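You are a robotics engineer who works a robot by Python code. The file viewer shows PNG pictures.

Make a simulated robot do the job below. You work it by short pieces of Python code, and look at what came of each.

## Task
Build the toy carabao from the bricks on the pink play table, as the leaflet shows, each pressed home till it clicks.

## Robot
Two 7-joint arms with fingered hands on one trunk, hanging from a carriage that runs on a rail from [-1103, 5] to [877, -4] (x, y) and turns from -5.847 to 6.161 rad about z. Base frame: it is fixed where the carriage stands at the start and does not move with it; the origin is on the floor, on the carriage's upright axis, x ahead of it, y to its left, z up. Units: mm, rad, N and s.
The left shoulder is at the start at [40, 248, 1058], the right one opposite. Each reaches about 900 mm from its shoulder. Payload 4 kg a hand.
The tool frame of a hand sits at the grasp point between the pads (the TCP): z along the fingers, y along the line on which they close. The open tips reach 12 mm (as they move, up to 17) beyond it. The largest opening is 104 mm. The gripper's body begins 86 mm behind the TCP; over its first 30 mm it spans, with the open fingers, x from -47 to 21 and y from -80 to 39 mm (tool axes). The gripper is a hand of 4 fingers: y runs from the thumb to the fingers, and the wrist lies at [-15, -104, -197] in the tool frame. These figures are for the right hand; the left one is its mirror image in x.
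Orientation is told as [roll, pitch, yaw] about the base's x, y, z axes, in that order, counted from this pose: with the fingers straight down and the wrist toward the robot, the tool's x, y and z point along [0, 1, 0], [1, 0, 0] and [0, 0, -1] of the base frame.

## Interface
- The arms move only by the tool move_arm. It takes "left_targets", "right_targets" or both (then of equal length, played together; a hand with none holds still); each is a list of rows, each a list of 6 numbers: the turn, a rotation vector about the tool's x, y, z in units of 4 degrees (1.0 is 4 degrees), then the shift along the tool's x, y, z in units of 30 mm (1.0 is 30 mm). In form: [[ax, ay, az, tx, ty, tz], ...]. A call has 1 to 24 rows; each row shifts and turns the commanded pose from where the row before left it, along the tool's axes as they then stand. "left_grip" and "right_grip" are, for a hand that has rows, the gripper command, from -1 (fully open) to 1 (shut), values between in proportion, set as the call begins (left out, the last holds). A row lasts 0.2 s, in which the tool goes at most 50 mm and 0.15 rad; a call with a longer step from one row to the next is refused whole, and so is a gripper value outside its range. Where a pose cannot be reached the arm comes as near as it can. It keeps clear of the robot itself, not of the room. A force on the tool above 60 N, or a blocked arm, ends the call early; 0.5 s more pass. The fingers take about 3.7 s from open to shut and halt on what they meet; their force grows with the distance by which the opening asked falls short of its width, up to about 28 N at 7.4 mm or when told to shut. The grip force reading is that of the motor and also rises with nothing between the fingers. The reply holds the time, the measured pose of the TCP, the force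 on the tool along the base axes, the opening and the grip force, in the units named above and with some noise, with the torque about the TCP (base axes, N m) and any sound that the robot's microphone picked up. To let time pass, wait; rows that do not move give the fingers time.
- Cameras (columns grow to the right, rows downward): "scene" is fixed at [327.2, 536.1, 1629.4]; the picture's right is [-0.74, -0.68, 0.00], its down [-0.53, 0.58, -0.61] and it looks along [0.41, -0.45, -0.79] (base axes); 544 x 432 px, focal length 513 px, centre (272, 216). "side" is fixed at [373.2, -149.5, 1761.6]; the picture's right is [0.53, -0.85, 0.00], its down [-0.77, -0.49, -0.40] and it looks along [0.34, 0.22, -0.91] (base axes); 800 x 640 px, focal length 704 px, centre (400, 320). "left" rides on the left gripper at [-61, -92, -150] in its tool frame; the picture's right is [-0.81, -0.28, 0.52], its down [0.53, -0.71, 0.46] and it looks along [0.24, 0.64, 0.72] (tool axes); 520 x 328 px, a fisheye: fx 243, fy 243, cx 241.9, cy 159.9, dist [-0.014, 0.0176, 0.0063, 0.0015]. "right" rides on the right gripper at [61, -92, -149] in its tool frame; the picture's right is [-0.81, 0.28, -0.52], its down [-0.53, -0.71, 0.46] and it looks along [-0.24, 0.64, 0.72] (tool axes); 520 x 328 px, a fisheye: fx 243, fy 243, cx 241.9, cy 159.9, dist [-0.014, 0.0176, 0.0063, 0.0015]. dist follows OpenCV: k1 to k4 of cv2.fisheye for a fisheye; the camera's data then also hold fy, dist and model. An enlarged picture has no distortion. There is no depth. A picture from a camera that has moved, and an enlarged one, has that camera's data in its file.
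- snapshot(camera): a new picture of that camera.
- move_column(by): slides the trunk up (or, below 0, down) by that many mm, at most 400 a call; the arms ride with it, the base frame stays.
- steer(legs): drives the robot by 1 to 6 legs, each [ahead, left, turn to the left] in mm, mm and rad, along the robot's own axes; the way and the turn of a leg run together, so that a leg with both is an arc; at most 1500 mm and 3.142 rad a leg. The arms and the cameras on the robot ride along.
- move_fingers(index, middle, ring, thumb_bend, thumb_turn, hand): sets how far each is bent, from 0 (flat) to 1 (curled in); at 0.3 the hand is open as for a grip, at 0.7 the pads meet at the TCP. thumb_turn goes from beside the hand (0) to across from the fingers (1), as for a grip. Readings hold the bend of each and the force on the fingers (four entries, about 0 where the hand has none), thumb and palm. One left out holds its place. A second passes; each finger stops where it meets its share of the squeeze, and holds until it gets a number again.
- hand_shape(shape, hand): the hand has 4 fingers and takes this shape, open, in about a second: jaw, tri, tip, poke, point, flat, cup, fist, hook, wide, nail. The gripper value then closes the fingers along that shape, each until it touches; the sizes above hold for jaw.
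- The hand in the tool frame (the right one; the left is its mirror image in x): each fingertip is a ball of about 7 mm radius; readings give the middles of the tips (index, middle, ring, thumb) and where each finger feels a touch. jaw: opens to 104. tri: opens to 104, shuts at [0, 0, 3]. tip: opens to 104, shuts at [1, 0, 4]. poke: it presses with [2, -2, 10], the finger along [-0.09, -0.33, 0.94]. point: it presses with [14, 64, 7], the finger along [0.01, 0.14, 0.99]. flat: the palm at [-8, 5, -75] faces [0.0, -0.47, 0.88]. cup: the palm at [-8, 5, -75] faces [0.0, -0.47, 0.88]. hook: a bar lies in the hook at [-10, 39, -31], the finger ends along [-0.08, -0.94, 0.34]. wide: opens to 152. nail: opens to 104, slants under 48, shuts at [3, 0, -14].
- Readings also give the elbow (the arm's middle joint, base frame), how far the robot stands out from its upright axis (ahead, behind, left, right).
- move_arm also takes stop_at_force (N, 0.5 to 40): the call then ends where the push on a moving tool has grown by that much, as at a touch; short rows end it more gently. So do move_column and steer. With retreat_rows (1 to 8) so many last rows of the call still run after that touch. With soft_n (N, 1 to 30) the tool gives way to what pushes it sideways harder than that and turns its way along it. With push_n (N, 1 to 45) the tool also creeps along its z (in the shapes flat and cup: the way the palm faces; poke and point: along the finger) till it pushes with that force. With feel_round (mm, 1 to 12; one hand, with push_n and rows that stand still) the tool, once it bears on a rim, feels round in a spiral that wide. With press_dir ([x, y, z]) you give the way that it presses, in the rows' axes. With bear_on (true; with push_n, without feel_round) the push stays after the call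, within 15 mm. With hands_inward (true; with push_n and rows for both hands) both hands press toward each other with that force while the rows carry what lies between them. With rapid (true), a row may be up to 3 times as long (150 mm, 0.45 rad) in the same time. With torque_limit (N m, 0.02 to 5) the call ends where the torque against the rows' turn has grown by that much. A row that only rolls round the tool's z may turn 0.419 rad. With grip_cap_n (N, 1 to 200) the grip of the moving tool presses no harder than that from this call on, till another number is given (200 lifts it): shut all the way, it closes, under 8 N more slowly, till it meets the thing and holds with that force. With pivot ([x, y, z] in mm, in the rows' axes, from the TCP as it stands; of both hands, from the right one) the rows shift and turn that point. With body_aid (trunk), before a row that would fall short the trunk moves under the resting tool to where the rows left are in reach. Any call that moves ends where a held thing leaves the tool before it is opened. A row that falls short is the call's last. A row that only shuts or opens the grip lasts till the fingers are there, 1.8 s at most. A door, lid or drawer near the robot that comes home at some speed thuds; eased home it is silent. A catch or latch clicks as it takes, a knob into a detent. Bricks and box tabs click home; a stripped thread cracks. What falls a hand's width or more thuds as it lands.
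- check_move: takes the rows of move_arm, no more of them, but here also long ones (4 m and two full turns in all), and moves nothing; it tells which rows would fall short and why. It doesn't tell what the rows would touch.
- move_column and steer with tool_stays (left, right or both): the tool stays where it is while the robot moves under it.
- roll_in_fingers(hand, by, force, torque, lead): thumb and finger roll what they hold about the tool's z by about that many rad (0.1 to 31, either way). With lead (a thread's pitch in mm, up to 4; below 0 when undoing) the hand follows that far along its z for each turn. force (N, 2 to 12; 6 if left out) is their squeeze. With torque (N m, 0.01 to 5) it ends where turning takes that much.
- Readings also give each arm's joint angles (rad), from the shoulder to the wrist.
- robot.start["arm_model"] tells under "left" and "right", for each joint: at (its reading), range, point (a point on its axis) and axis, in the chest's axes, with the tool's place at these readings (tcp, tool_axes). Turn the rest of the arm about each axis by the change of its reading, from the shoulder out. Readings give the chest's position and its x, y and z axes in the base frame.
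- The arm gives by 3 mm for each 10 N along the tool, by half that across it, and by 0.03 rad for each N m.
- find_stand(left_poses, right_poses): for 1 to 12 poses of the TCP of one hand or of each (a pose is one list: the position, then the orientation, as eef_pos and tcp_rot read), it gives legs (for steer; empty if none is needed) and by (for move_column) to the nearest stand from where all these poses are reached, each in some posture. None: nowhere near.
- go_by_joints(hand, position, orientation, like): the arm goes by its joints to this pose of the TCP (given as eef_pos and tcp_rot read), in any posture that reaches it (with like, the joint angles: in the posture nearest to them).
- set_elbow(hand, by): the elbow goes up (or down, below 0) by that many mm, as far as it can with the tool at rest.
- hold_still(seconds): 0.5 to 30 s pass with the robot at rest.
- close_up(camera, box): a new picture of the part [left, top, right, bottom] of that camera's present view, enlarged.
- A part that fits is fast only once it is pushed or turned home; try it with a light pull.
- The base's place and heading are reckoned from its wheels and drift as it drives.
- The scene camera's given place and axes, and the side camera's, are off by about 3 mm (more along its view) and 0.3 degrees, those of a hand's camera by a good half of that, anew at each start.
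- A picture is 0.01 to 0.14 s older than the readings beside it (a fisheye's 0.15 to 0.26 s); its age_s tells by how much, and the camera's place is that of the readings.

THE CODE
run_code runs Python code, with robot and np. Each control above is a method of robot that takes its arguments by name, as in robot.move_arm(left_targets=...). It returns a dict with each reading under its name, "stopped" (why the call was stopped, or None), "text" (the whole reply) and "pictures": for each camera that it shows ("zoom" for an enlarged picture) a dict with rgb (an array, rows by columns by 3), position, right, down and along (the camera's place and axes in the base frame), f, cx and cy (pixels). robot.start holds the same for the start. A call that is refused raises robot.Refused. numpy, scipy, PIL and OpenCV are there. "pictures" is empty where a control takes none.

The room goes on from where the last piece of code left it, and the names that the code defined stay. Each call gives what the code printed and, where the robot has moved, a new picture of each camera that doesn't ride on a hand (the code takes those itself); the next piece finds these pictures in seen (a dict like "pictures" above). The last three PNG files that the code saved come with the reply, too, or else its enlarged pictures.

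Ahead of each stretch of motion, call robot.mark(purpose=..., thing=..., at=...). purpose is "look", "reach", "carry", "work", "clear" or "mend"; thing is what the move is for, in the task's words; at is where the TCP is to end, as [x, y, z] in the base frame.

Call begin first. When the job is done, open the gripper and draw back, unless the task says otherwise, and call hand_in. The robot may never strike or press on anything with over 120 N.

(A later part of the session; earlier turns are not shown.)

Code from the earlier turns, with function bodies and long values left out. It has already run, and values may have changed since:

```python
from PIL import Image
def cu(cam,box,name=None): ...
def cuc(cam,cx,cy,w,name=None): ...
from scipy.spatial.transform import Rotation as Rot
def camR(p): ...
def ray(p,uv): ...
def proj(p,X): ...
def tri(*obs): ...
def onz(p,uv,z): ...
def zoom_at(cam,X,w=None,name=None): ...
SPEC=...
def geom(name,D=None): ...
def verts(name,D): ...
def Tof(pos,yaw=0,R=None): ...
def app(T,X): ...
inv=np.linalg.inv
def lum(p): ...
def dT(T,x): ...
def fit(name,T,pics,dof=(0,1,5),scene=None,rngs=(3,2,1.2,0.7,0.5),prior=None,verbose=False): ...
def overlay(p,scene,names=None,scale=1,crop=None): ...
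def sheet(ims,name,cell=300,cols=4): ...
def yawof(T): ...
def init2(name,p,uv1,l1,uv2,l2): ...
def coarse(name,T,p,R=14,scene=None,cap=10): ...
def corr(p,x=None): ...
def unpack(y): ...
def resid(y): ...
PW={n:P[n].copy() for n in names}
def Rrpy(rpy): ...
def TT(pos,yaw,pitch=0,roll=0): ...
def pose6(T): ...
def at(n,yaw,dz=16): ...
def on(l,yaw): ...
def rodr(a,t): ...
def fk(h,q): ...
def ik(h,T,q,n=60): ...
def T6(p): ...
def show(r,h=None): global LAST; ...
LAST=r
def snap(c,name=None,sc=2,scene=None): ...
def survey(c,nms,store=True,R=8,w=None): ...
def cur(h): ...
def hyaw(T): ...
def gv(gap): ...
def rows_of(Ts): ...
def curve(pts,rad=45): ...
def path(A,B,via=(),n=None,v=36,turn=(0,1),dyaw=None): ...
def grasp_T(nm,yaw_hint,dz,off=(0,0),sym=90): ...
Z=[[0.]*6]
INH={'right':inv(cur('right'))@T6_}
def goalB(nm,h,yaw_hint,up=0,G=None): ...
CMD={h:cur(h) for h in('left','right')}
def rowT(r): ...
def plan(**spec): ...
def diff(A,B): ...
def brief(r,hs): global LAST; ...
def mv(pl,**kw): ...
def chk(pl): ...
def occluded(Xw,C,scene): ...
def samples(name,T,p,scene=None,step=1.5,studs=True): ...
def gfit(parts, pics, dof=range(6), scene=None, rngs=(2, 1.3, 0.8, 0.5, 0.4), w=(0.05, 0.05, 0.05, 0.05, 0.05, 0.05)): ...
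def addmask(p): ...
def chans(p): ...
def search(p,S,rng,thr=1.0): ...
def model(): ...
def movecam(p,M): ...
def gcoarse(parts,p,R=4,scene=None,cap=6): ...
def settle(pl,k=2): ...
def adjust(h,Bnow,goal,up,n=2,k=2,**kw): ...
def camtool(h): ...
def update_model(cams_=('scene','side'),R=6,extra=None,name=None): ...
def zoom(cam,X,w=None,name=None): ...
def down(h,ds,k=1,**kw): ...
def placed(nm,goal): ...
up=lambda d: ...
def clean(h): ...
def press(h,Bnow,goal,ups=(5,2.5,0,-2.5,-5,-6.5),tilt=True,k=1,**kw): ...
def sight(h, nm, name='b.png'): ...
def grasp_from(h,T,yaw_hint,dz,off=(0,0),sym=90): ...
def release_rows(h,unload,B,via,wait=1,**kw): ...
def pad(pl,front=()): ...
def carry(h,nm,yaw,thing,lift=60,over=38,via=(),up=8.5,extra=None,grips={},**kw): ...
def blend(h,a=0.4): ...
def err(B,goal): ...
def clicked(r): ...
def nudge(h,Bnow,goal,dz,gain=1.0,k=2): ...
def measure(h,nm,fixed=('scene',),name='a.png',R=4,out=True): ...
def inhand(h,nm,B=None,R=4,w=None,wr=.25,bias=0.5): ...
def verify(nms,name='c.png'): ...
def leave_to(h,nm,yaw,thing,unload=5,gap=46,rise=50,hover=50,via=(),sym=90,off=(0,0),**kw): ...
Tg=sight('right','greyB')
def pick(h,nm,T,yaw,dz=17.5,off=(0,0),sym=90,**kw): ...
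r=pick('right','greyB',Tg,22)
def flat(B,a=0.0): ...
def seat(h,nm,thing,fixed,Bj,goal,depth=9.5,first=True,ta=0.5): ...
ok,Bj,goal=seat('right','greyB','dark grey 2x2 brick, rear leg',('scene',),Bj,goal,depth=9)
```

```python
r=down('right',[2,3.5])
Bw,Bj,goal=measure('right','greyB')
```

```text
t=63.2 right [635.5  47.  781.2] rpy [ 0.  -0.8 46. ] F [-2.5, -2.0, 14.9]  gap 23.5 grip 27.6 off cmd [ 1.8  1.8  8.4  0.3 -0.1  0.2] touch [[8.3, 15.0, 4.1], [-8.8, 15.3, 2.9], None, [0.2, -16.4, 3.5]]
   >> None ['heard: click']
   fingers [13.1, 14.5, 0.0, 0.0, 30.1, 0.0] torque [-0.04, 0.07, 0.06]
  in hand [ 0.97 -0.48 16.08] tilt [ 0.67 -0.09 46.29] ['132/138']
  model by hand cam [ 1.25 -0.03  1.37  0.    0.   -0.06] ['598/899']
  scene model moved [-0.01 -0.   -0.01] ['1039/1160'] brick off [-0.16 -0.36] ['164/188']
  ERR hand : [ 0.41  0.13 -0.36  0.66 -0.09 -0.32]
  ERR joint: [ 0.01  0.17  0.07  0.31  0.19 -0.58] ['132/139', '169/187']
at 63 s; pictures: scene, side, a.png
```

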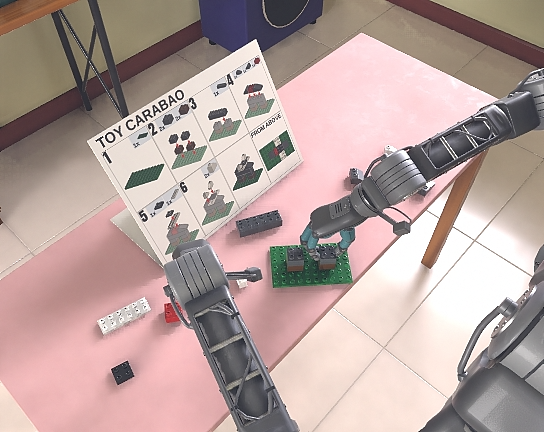

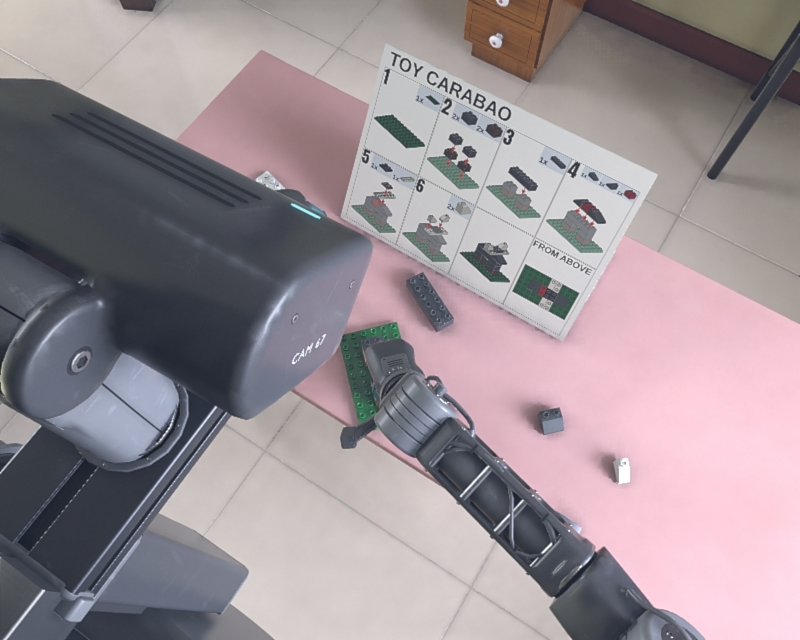

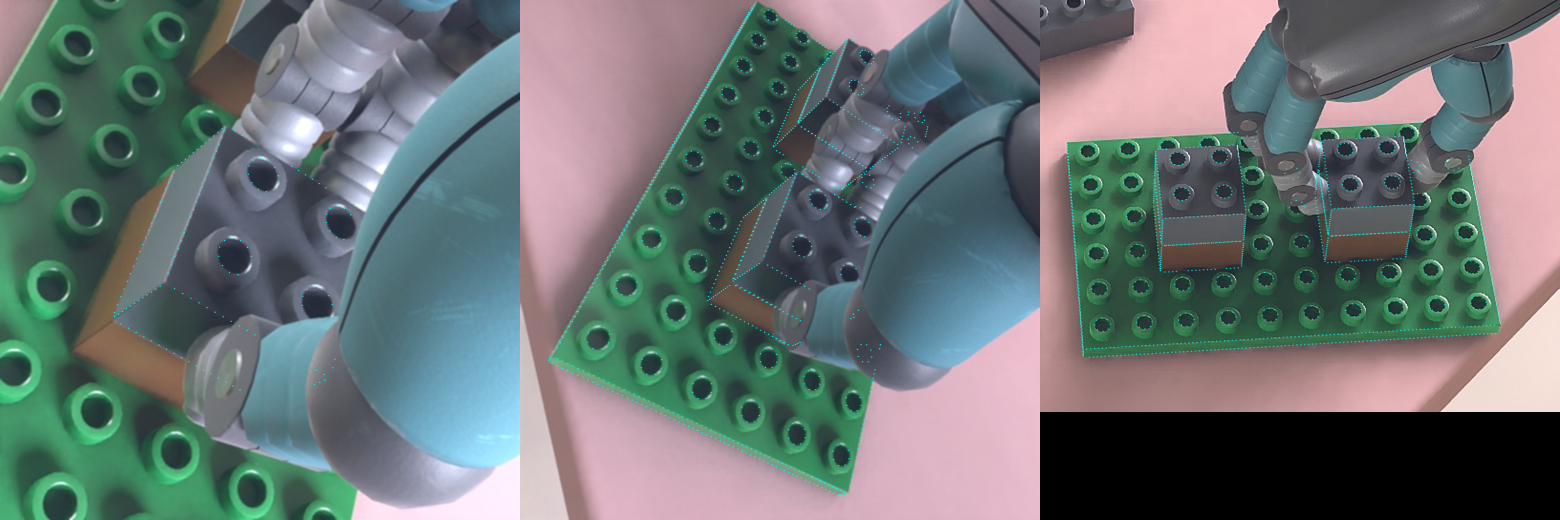

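```python
placed('greyB',goal)
TR=grasp_T('slope3',2,50,off=(-9,0),sym=180); TL=grasp_T('long',-28,50,sym=180)
pl_=pad({'right_targets':release_rows('right',7.5,TR,[CMD['right'][:3,3]+[0,0,55],TR[:3,3]+[0,0,35]],turn=(0.15,0.95),v=42),
         'left_targets':rows_of(path(CMD['left'],TL,via=[TL[:3,3]+[0,10,30]]))},front=('left',))
if chk(pl_):
    robot.mark(purpose='reach',thing='dark grey 2x6 brick (left), long slope (right)',at=(TL[:3,3]-[0,0,33]).tolist())
    mv(settle(pl_),right_grip=gv(44)); blend('left'); blend('right')
    verify(['greyB','brownR'])
    Tg=sight('left','long')
```

```text
t=66.8 left [800.5  68.8 788.7] rpy [ -0.2   0.1 -27.6] F [-0.1, 0.3, 0.0] [0.04, 0.51, -0.29] gap 47.0 grip 0.0 off cmd [ 0.1 -0.3  0.2 -0.1  0.2  0.2] touch 
t=66.8 right [ 600.4 -259.5  790. ] rpy [-0.2  0.3  1.9] F [-0.4, 0.0, 0.2] [0.0, -0.17, -0.48] gap 46.0 grip 0.0 off cmd [ 1.  -0.6  1.5 -0.2  0.3  0.2] touch 
model moved [-1.12 -1.61 -0.14] ['720/1039', '1396/1502']
verify greyB [ 0.07  0.02  0.05  0.05 -0.05 -0.16] ['188/194', '191/203']
verify brownR [ 0.    0.11  0.22 -0.05  0.1  -0.1 ] ['106/111', '101/116']
sight long [ 1.71  1.14 -1.06  0.    0.    0.43] ['208/268']
at 67 s; pictures: scene, side, c.png, b.png
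```

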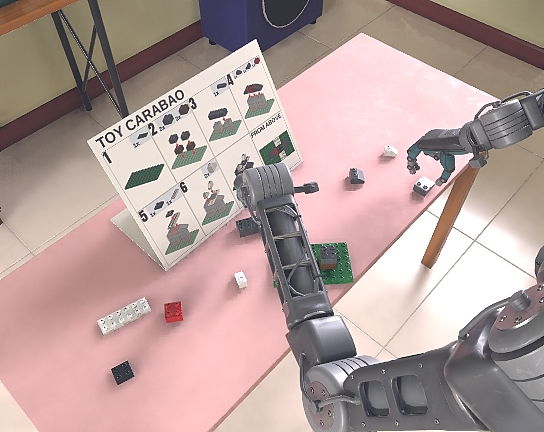

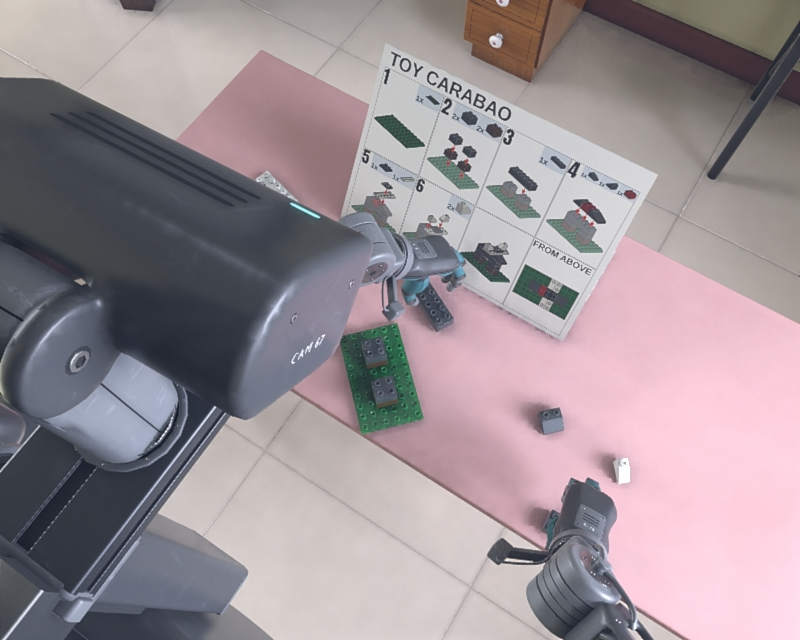

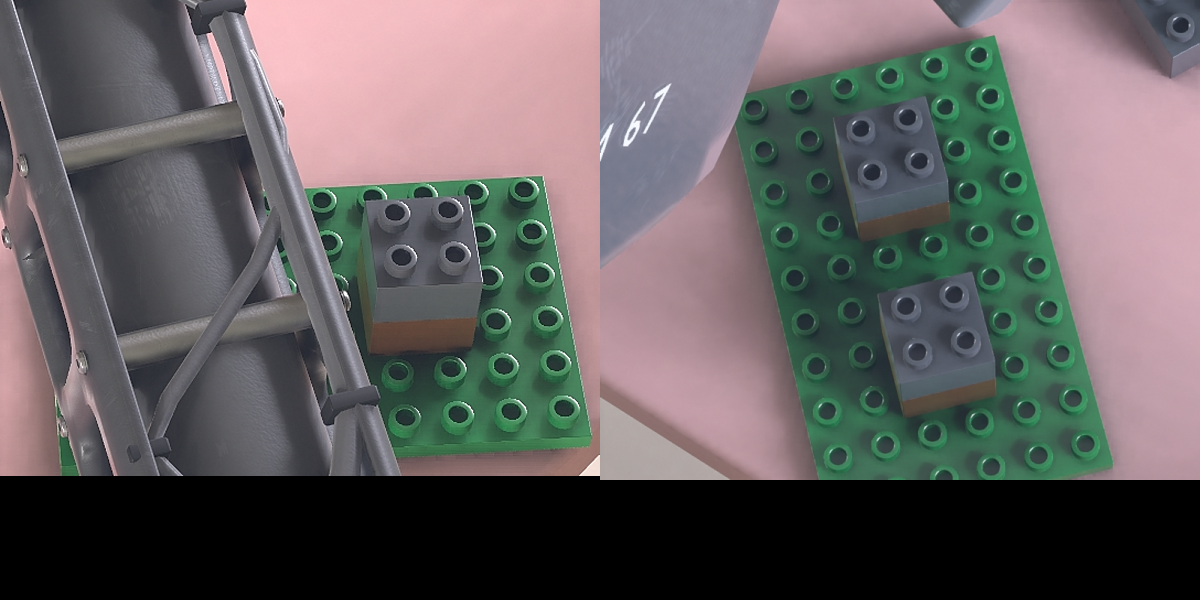

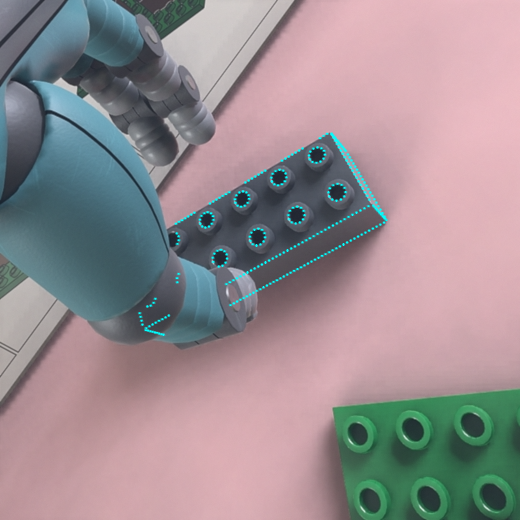

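```python
Tg=Tof([-1.2,0,1.5])@Tg
r=pick('left','long',Tg,-28,dz=17.5,sym=180)
if 20<r['left_finger_gap']<30:
    carry('left','long',-43,'dark grey 2x6 brick, body',lift=80,over=28,up=10)
    blend('left')
    Bw,Bj,goal=measure('left','long',('side',))
```

```text
t=68.0 left [800.5  69.5 756.3] rpy [ -0.2   0.1 -27.7] F [0.1, -0.6, 0.3]  gap 47.0 grip 0.2 off cmd [-0.3 -1.  -0.  -0.2  0.2 -0.4] touch 
t=69.7 left [800.3  69.8 756.6] rpy [ -0.2   0.1 -27.7] F [-0.2, 0.1, 0.5] [-0.02, -0.05, 0.17] gap 20.4 grip 27.6 off cmd [-0.5 -0.7  0.3 -0.2  0.2 -0.4] touch [[-9.0, 14.0, 3.8], [9.4, 14.4, 4.2], None, [0.2, -17.4, 3.0]]
   fingers [15.6, 12.8, 0.1, 0.0, 28.4, 0.0]
  in hand [ 1.94 -1.44 17.92] tilt [ 0.46 -0.19 60.09] ['189/226']
t=72.1 left [652.2  65.8 812.8] rpy [ -0.3   0.1 -41.1] F [-0.2, -0.5, -0.2] [0.1, 0.04, 0.33] gap 20.1 grip 27.8 off cmd [-1.7 -0.6  0.5 -0.1  0.3  0.1] touch [[-8.9, 14.3, 3.0], [8.4, 14.2, 4.4], None, [0.7, -18.5, 2.8]]
  in hand [ 2.18 -1.1  18.1 ] tilt [ 0.61 -0.92 47.21] ['192/223']
  model by hand cam [ 0.2   0.65  0.46 -0.05 -0.03  0.13] ['748/864']
  side model moved [-0.07 -0.02 -0.01] ['731/815'] brick off [0.34 0.23] ['280/324']
  ERR hand : [-2.01  0.15 10.93  0.67 -0.93  0.57]
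  ERR joint: [-1.84  0.1  10.54  0.81 -0.45  0.6 ] ['178/225', '282/325']
at 72 s; pictures: scene, side, b.png, a.png
```

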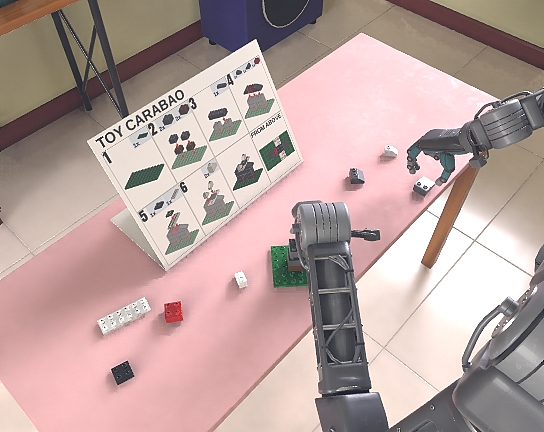

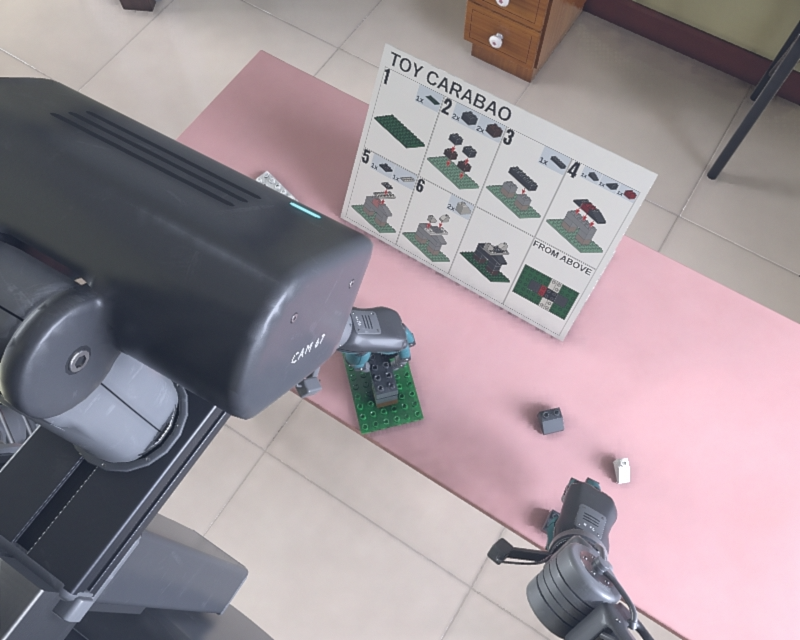

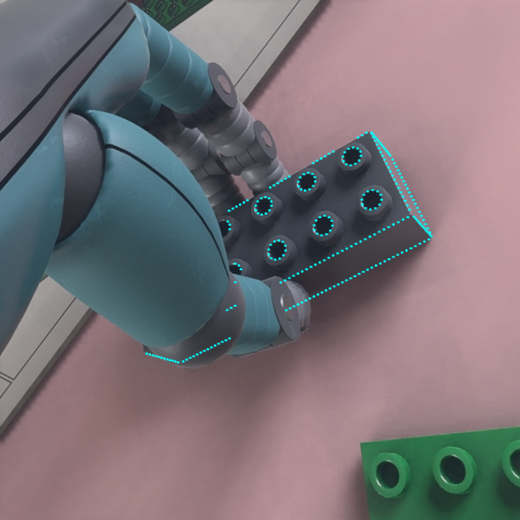

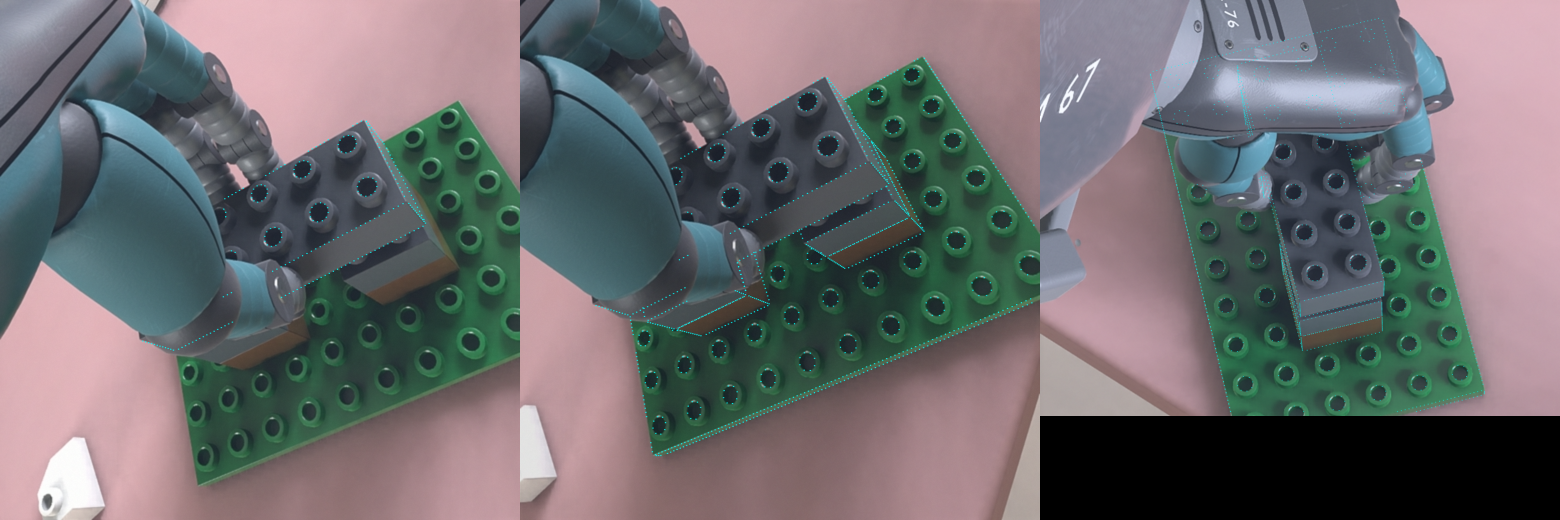

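```python
ok,Bj,goal=seat('left','long','dark grey 2x6 brick, body',('side',),Bj,goal,depth=14,ta=0.8); print(ok)
```

```text
t=72.8 left [654.3  68.2 807.3] rpy [ -0.3  -0.9 -41.6] F [-0.1, -0.4, 0.6] [0.1, -0.02, -0.39] gap 20.1 grip 28.1 off cmd [-0.2  0.6 -0.7 -0.1 -0.2  0.2] touch [[-9.4, 14.1, 4.5], [9.0, 14.6, 3.3], None, [0.0, -18.2, 3.3]]
  in hand [ 2.19 -1.12 18.03] tilt [-0.3  -0.97 46.75] ['195/226']
  model by hand cam [ 1.06  0.85 -0.28 -0.06 -0.12  0.15] ['722/867']
  side model moved [-0.   -0.01  0.  ] ['711/793'] brick off [0.09 0.1 ] ['263/302']
  ERR hand : [ 0.59  0.36  6.23 -0.17 -0.94  0.09]
  ERR joint: [ 0.73  0.36  6.27 -0.25 -1.05  0.14] ['188/226', '257/307']
t=73.7 left [656.   67.4 804.9] rpy [ -0.4  -0.9 -41.7] F [-1.1, 1.1, 5.0] [-1.9, 0.76, 4.53] gap 20.7 grip 27.8 off cmd [ 1.8  0.5  1.2 -0.2 -0.2  0.3] touch [[-5.8, 14.0, 4.3], [10.1, 12.8, 4.1], None, [-0.5, -18.4, 3.0]]
   fingers [16.9, 11.2, 0.1, 0.1, 29.4, 0.0] torque [0.02, 0.11, -0.03]
  in hand [ 2.4   0.99 19.94] tilt [-0.81  0.82 50.57] ['94/163']
  model by hand cam [ 2.13  1.2  -0.57 -0.03 -0.05  0.07] ['726/855']
  side model moved [ 0.08 -0.12  0.02] ['737/817'] brick off [-0.37  0.54] ['160/273']
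  ERR hand : [ 0.39 -2.97  2.22 -0.78  0.8   3.99]
  ERR joint: [ 0.34 -2.95  2.22 -1.92  1.27  3.98] ['100/184', '148/249']
False
at 74 s; pictures: scene, side, a.png
```

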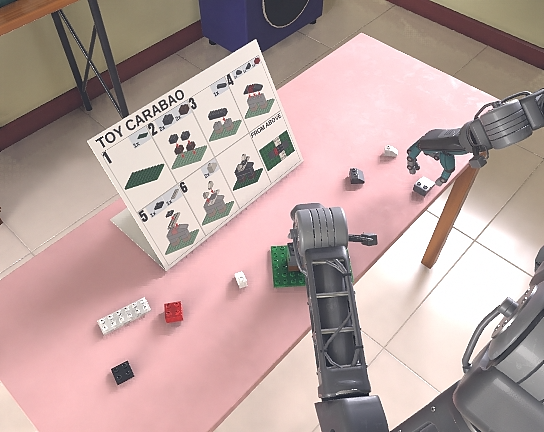

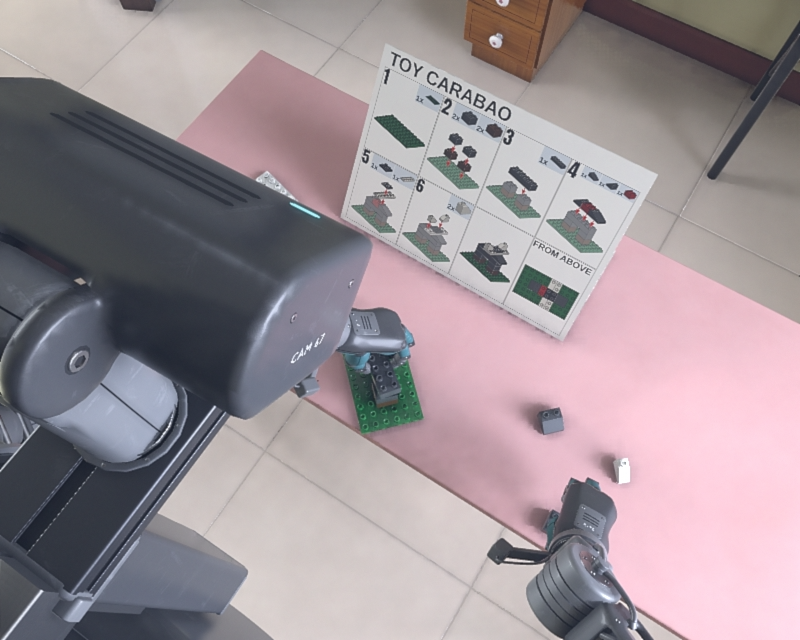

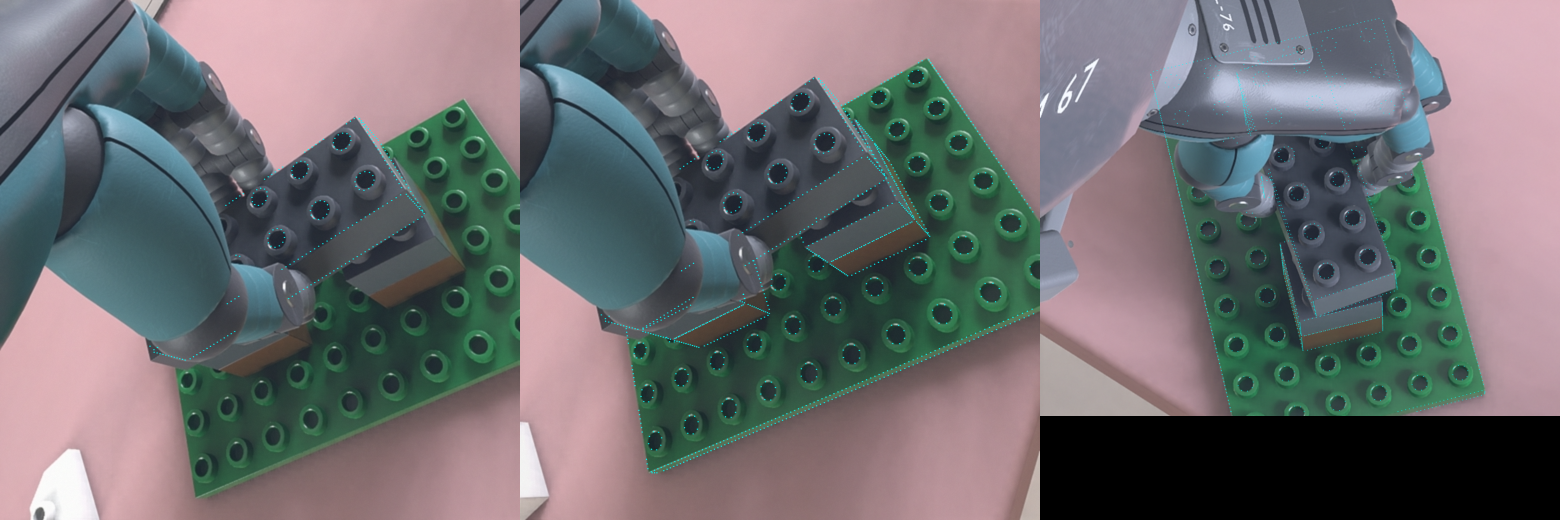

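```python
show(LAST,'left')
def inhand(h,nm,B=None,R=4,w=None,wr=.25,bias=0.5,starts=((0,0.5),(-2,1.5),(2,-0.5),(-4.5,0.5),(4.5,0.5))):
    B=cur(h)@INH[h] if B is None else B
    c=app(B,[0,0,geom(nm)['h']*0.7]); B=Tof(c-[0,0,geom(nm)['h']*0.7],yawof(B))
    pb=zoom(h,c,w or (170 if SPEC[nm][0]>3 else 110)); best=None
    d=B[:3,3]-pb['position']; d/=np.linalg.norm(d)
    for dy,dd in starts:
        B1=dT(B,np.r_[d*dd,0,0,dy]); B1=gcoarse({nm:B1},pb,R)@B1
        M,x,i=gfit({nm:B1},[pb],rngs=(1.2,0.8,0.6,0.4),w=(.1,.1,.1,wr,wr,wr)); k=int(i[0].split('/')[0])
        if best is None or k>best[0]+2: best=(k,M@B1,i)
    B=Tof(-bias*d)@best[1]; INH[h]=inv(cur(h))@B
    print('  in hand',INH[h][:3,3],'tilt',Rot.from_matrix(B[:3,:3]).as_euler('ZYX',degrees=True)[::-1],best[2])
    return B,pb
INH['left'][:3,3]=[2.2,-1,18]
Bw,Bj,goal=measure('left','long',('side',))
X=app(Bj,[0,0,10])
sheet([zoom('left',X,100)['rgb'],zoom('right',X,60)['rgb'],zoom('side',X,80)['rgb']],'b.png',600,3)
```

```text
clock: 73.7 | eef_pos: [656.0, 67.4, 804.9] | tcp_rot: [-0.007, -0.016, -0.728] | ft_force: [-1.1, 1.1, 5.0] | mean force: [-1.9, 0.76, 4.53] | wrist_torque: [0.02, 0.11, -0.03] | finger_gap: 20.7 | finger_force: 27.8 | finger forces: [16.9, 11.2, 0.1, 0.1, 29.4, 0.0] | fingertips: [[-5.2, 18.2, 3.8], [9.7, 17.1, 3.5], [24.8, -3.9, -66.0], [-1.4, -22.4, 2.2]] | touch: [[-5.8, 14.0, 4.3], [10.1, 12.8, 4.1], -, [-0.5, -18.4, 3.0]] | left joints allow a turn about the tool's z of: [3.491, -1.396]
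  in hand [ 2.04 -1.6  17.69] tilt [-0.23 -0.06 53.03] ['213/240']
  model by hand cam [ 2.02  1.3  -0.6  -0.02 -0.07  0.06] ['715/838']
  side model moved [ 0.01 -0.01 -0.01] ['729/799'] brick off [0.11 0.05] ['288/318']
  ERR hand : [ 0.02 -0.37  4.46 -0.17 -0.05  6.43]
  ERR joint: [ 0.14 -0.44  4.27 -0.14  0.02  6.42] ['207/242', '284/316']
at 74 s; pictures: a.png, b.png
```

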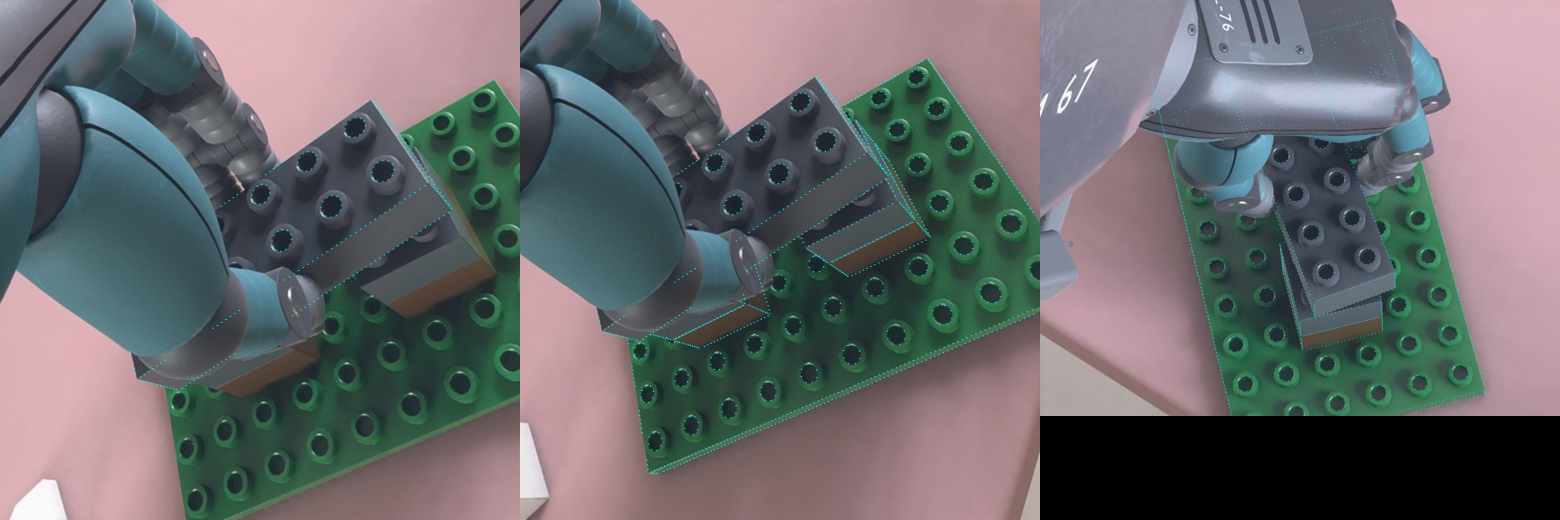

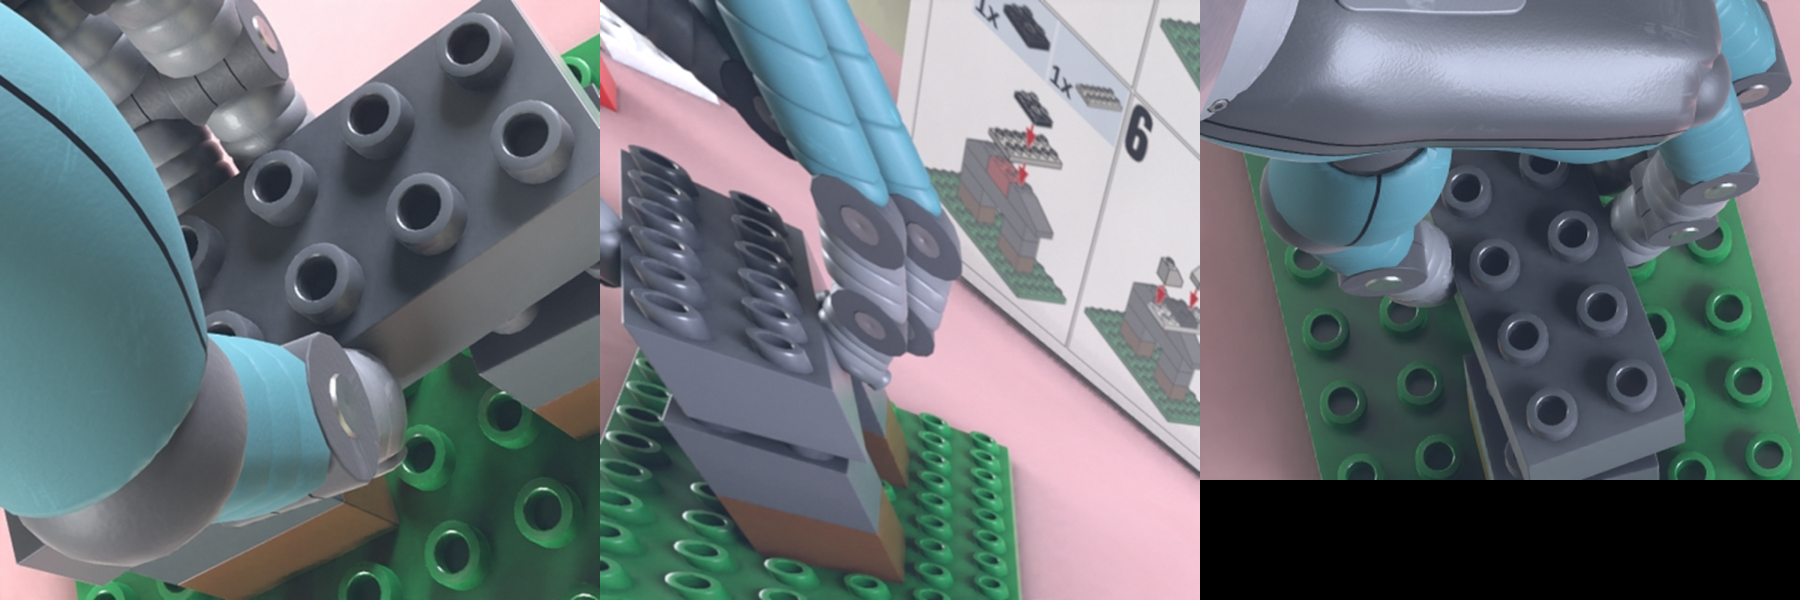

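```python
robot.mark(purpose='mend',thing='dark grey 2x6 brick, body',at=(cur('left')[:3,3]+[0,0,1]).tolist())
A=Tof([0,0,3.6])@CMD['left']; g=goal.copy(); g[2,3]=Bj[2,3]; Bt=g@inv(flat(Bj))@A
r=mv(settle({'left_targets':rows_of([CMD['left'],A])+rows_of(path(A,Bt,n=2))})); print(r['left_fingertips'])
Bw,Bj,goal=measure('left','long',('side',))
```

```text
t=74.8 left [653.9  67.5 807.8] rpy [ -0.3  -0.8 -48.4] F [0.0, -0.5, -0.9] [-0.33, -0.34, -0.21] gap 20.3 grip 28.3 off cmd [ 0.3  0.4  0.5 -0.1 -0.1 -0. ] touch [[-4.8, 13.6, 3.8], [10.1, 13.2, 3.9], None, [0.5, -17.8, 3.2]]
[[-5.2, 18.2, 3.8], [10.4, 17.7, 4.2], [24.8, -3.9, -66.0], [0.9, -22.1, 3.3]]
  in hand [ 3.53 -1.37 17.94] tilt [-0.6  -1.03 42.92] ['212/246']
  model by hand cam [ 0.69  1.2   0.68 -0.01 -0.06 -0.21] ['757/895']
  side model moved [ 0.01 -0.02 -0.  ] ['700/765'] brick off [0.35 0.6 ] ['240/322']
  ERR hand : [ 1.27 -0.21  5.83 -0.58 -0.99 -3.4 ]
  ERR joint: [ 1.39 -0.07  5.93 -0.22 -0.17 -3.92] ['174/230', '235/329']
at 75 s; pictures: scene, side, a.png
```

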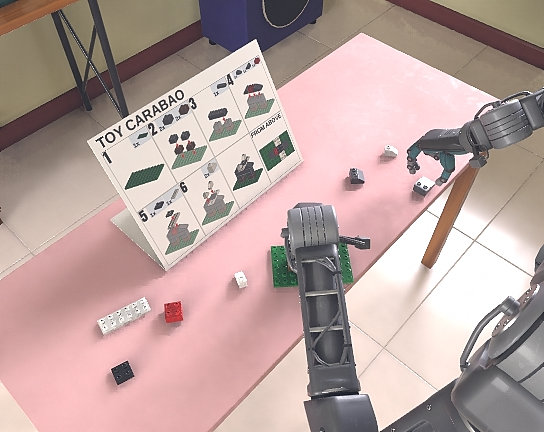

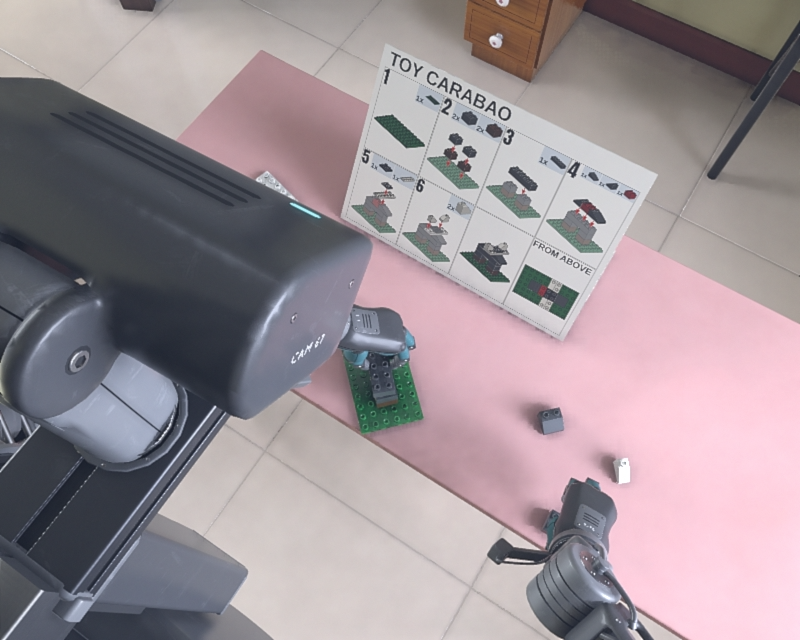

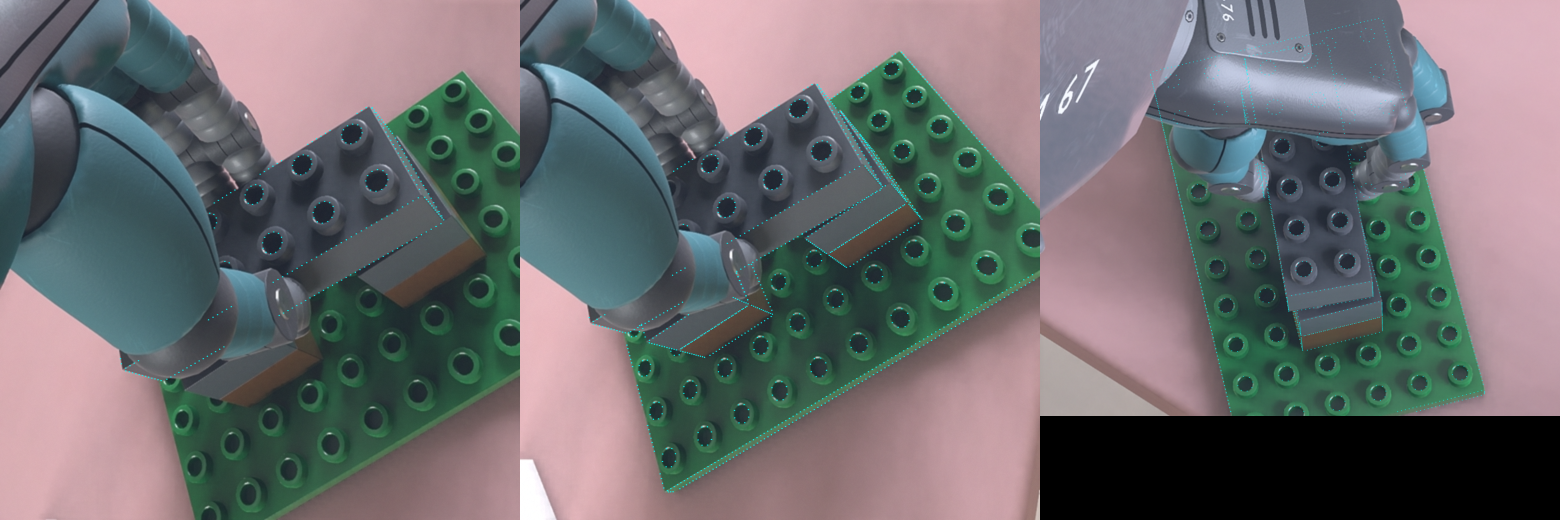

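```python
r=adjust('left',dT(flat(Bj),[0,0,0,0,0,-1.0]),goal,6,n=2,k=5); print(r['left_fingertips'])
Bw,Bj,goal=measure('left','long',('side',))
```

```text
t=76.3 left [652.8  66.4 808.6] rpy [ -0.5  -0.8 -43.7] F [0.9, 0.8, -1.1] [-0.07, 0.07, -0.24] gap 19.3 grip 29.0 off cmd [-0.1  0.4  1.2 -0.2 -0.1 -0.2] touch [[-7.3, 11.5, 3.6], [10.3, 14.7, 3.4], None, [5.2, -18.6, 2.8]]
[[-8.0, 15.8, 4.0], [9.4, 18.5, 4.0], [24.8, -3.9, -66.0], [5.9, -21.9, 2.7]]
  in hand [ 3.16 -2.56 20.13] tilt [-0.77  0.03 46.15] ['85/118']
  model by hand cam [ 0.34  0.54  1.37 -0.1  -0.05 -0.06] ['718/853']
  side model moved [-0. -0.  0.] ['677/736'] brick off [-0.34 -0.77] ['127/211']
  ERR hand : [-0.11  1.47  3.74 -0.67 -0.01 -0.32]
  ERR joint: [ 0.05  1.18  3.13 -0.56 -0.81 -0.01] ['76/122', '116/212']
at 76 s; pictures: scene, side, a.png
```

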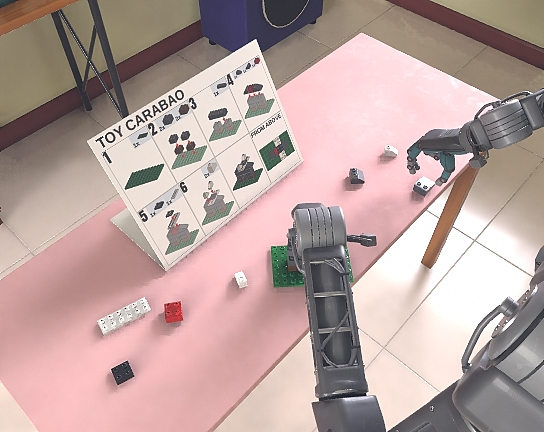

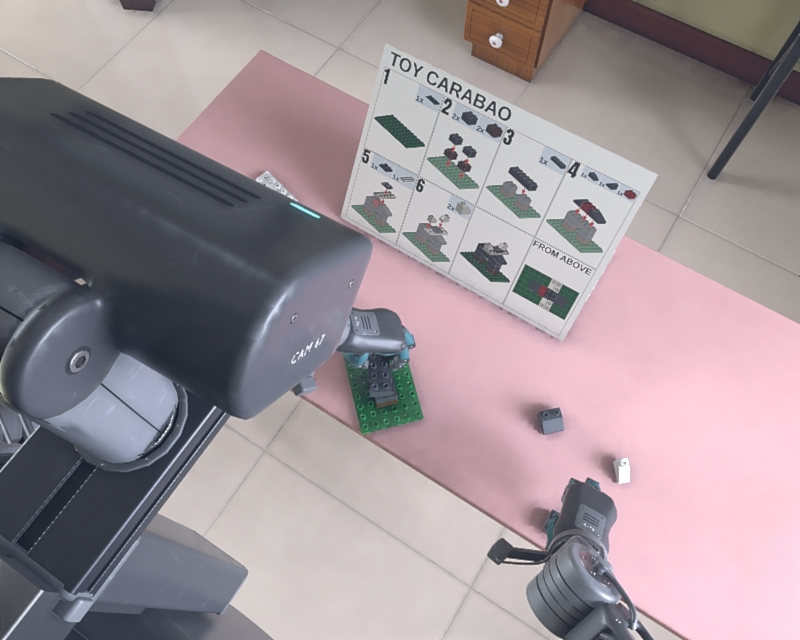

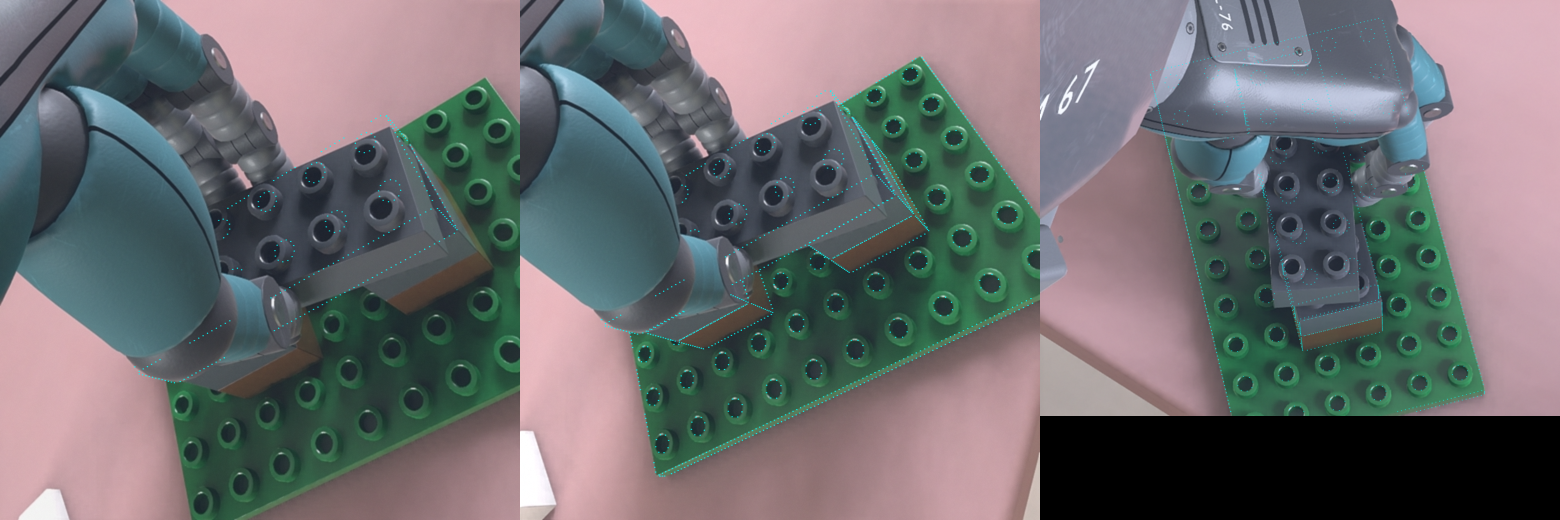

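```python
WIDE=tuple((a,0.5) for a in(0,-2.5,2.5,-5,5,-7.5,7.5,-10,10,-13,13))
INH['left'][:3,3]=[4,-2,18]
B,pb=inhand('left','long',starts=WIDE,R=5)
r=mv({'left_targets':Z*4},grip_cap_n=12); print(r['left_fingertips'],r['left_finger forces'])
B,pb=inhand('left','long',starts=WIDE,R=5)
Bw,Bj,goal=measure('left','long',('side',))
```

```text
in hand [ 5.02 -0.91 18.63] tilt [ 0.38  0.42 37.18] ['204/225']
t=77.6 left [652.8  66.5 808.5] rpy [ -0.5  -0.8 -43.6] F [0.1, -0.7, -0.7] [-0.22, 0.1, 0.0] gap 22.4 grip 11.8 off cmd [-0.1  0.5  1.1 -0.2 -0.1 -0.1] touch [[-8.7, 12.4, 3.9], [8.6, 13.0, 4.2], None, [0.4, -19.5, 3.0]]
[[-8.6, 17.0, 3.8], [9.3, 17.4, 3.7], [24.8, -3.9, -66.0], [-0.3, -23.7, 3.5]] [8.6, 4.6, 0.0, 0.0, 13.3, 0.0]
  in hand [ 2.17 -2.26 17.98] tilt [-0.16 -0.24 43.23] ['197/226']
  in hand [ 2.2  -2.12 18.17] tilt [-0.15 -0.13 43.16] ['195/230']
  model by hand cam [ 0.33  0.64  1.32 -0.09 -0.08  0.06] ['693/812']
  side model moved [ 0.01 -0.   -0.01] ['669/737'] brick off [ 0.04 -0.29] ['209/324']
  ERR hand : [-1.03  1.04  5.66 -0.04 -0.13 -3.43]
  ERR joint: [-0.83  0.9   5.32 -0.15 -0.43 -3.11] ['199/231', '232/329']
at 78 s; pictures: scene, side, a.png
```

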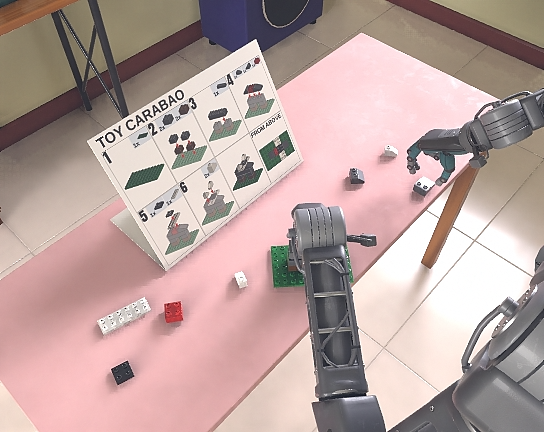

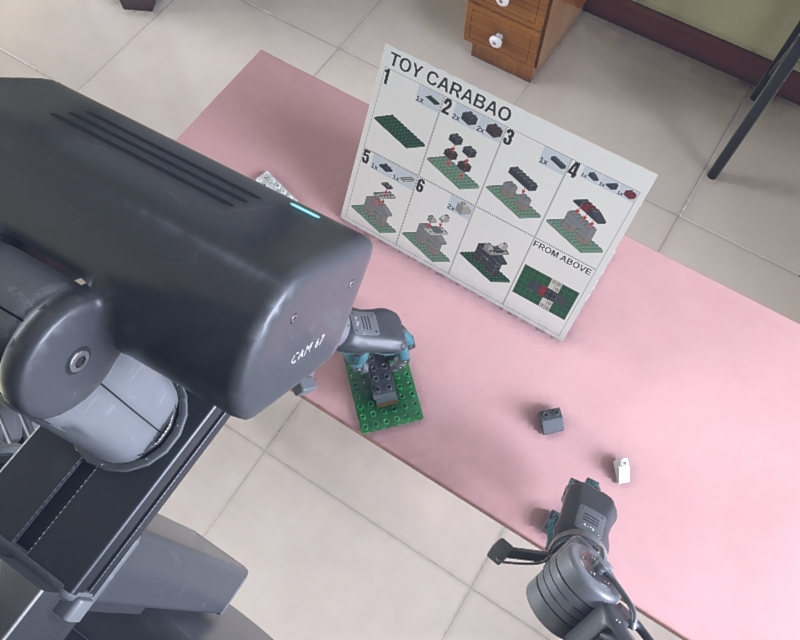

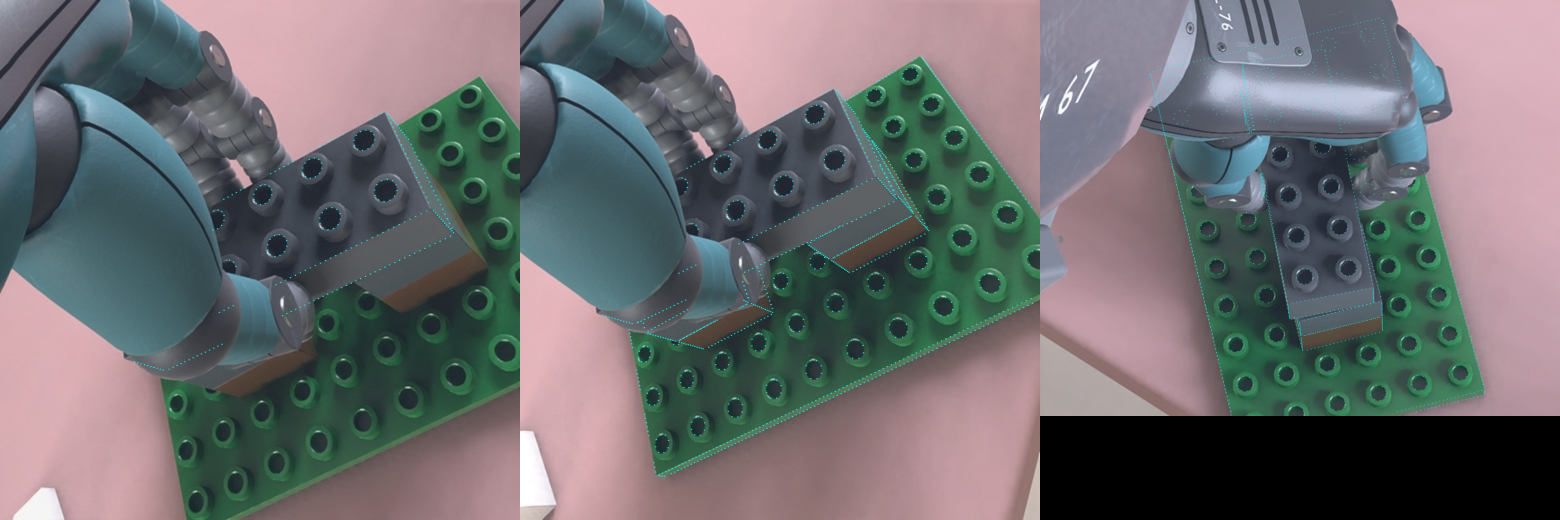

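```python
r=adjust('left',dT(flat(Bj),[0,0,0,0,0,0.7]),goal,5.5,n=1,k=3); print(r['left_fingertips'],r['left_finger forces'])
Bw,Bj,goal=measure('left','long',('side',))
```

```text
t=78.5 left [654.9  65.7 806.8] rpy [ -0.4  -0.8 -41.1] F [-0.7, -0.2, -0.3] [-0.24, 0.22, -0.23] gap 22.5 grip 12.2 off cmd [ 0.7 -0.3 -0.8 -0.1 -0.1 -0.1] touch [[-9.0, 12.3, 4.2], [8.7, 13.5, 4.1], None, [-0.5, -18.3, 2.4]]
[[-8.6, 17.0, 3.8], [7.8, 17.9, 3.6], [24.8, -3.9, -66.0], [-0.3, -23.7, 3.5]] [8.5, 4.4, 0.0, 0.0, 12.7, 0.0]
  in hand [ 1.67 -2.46 17.96] tilt [-0.2   0.22 46.76] ['208/232']
  model by hand cam [ 1.18  0.37 -0.51  0.04 -0.12 -0.09] ['720/830']
  side model moved [-0.02  0.02  0.  ] ['738/808'] brick off [0.28 0.27] ['279/317']
  ERR hand : [-1.06  0.23  6.   -0.14  0.32  0.32]
  ERR joint: [-0.94  0.19  5.77 -0.13  0.83  0.26] ['195/233', '275/319']
at 79 s; pictures: scene, side, a.png
```

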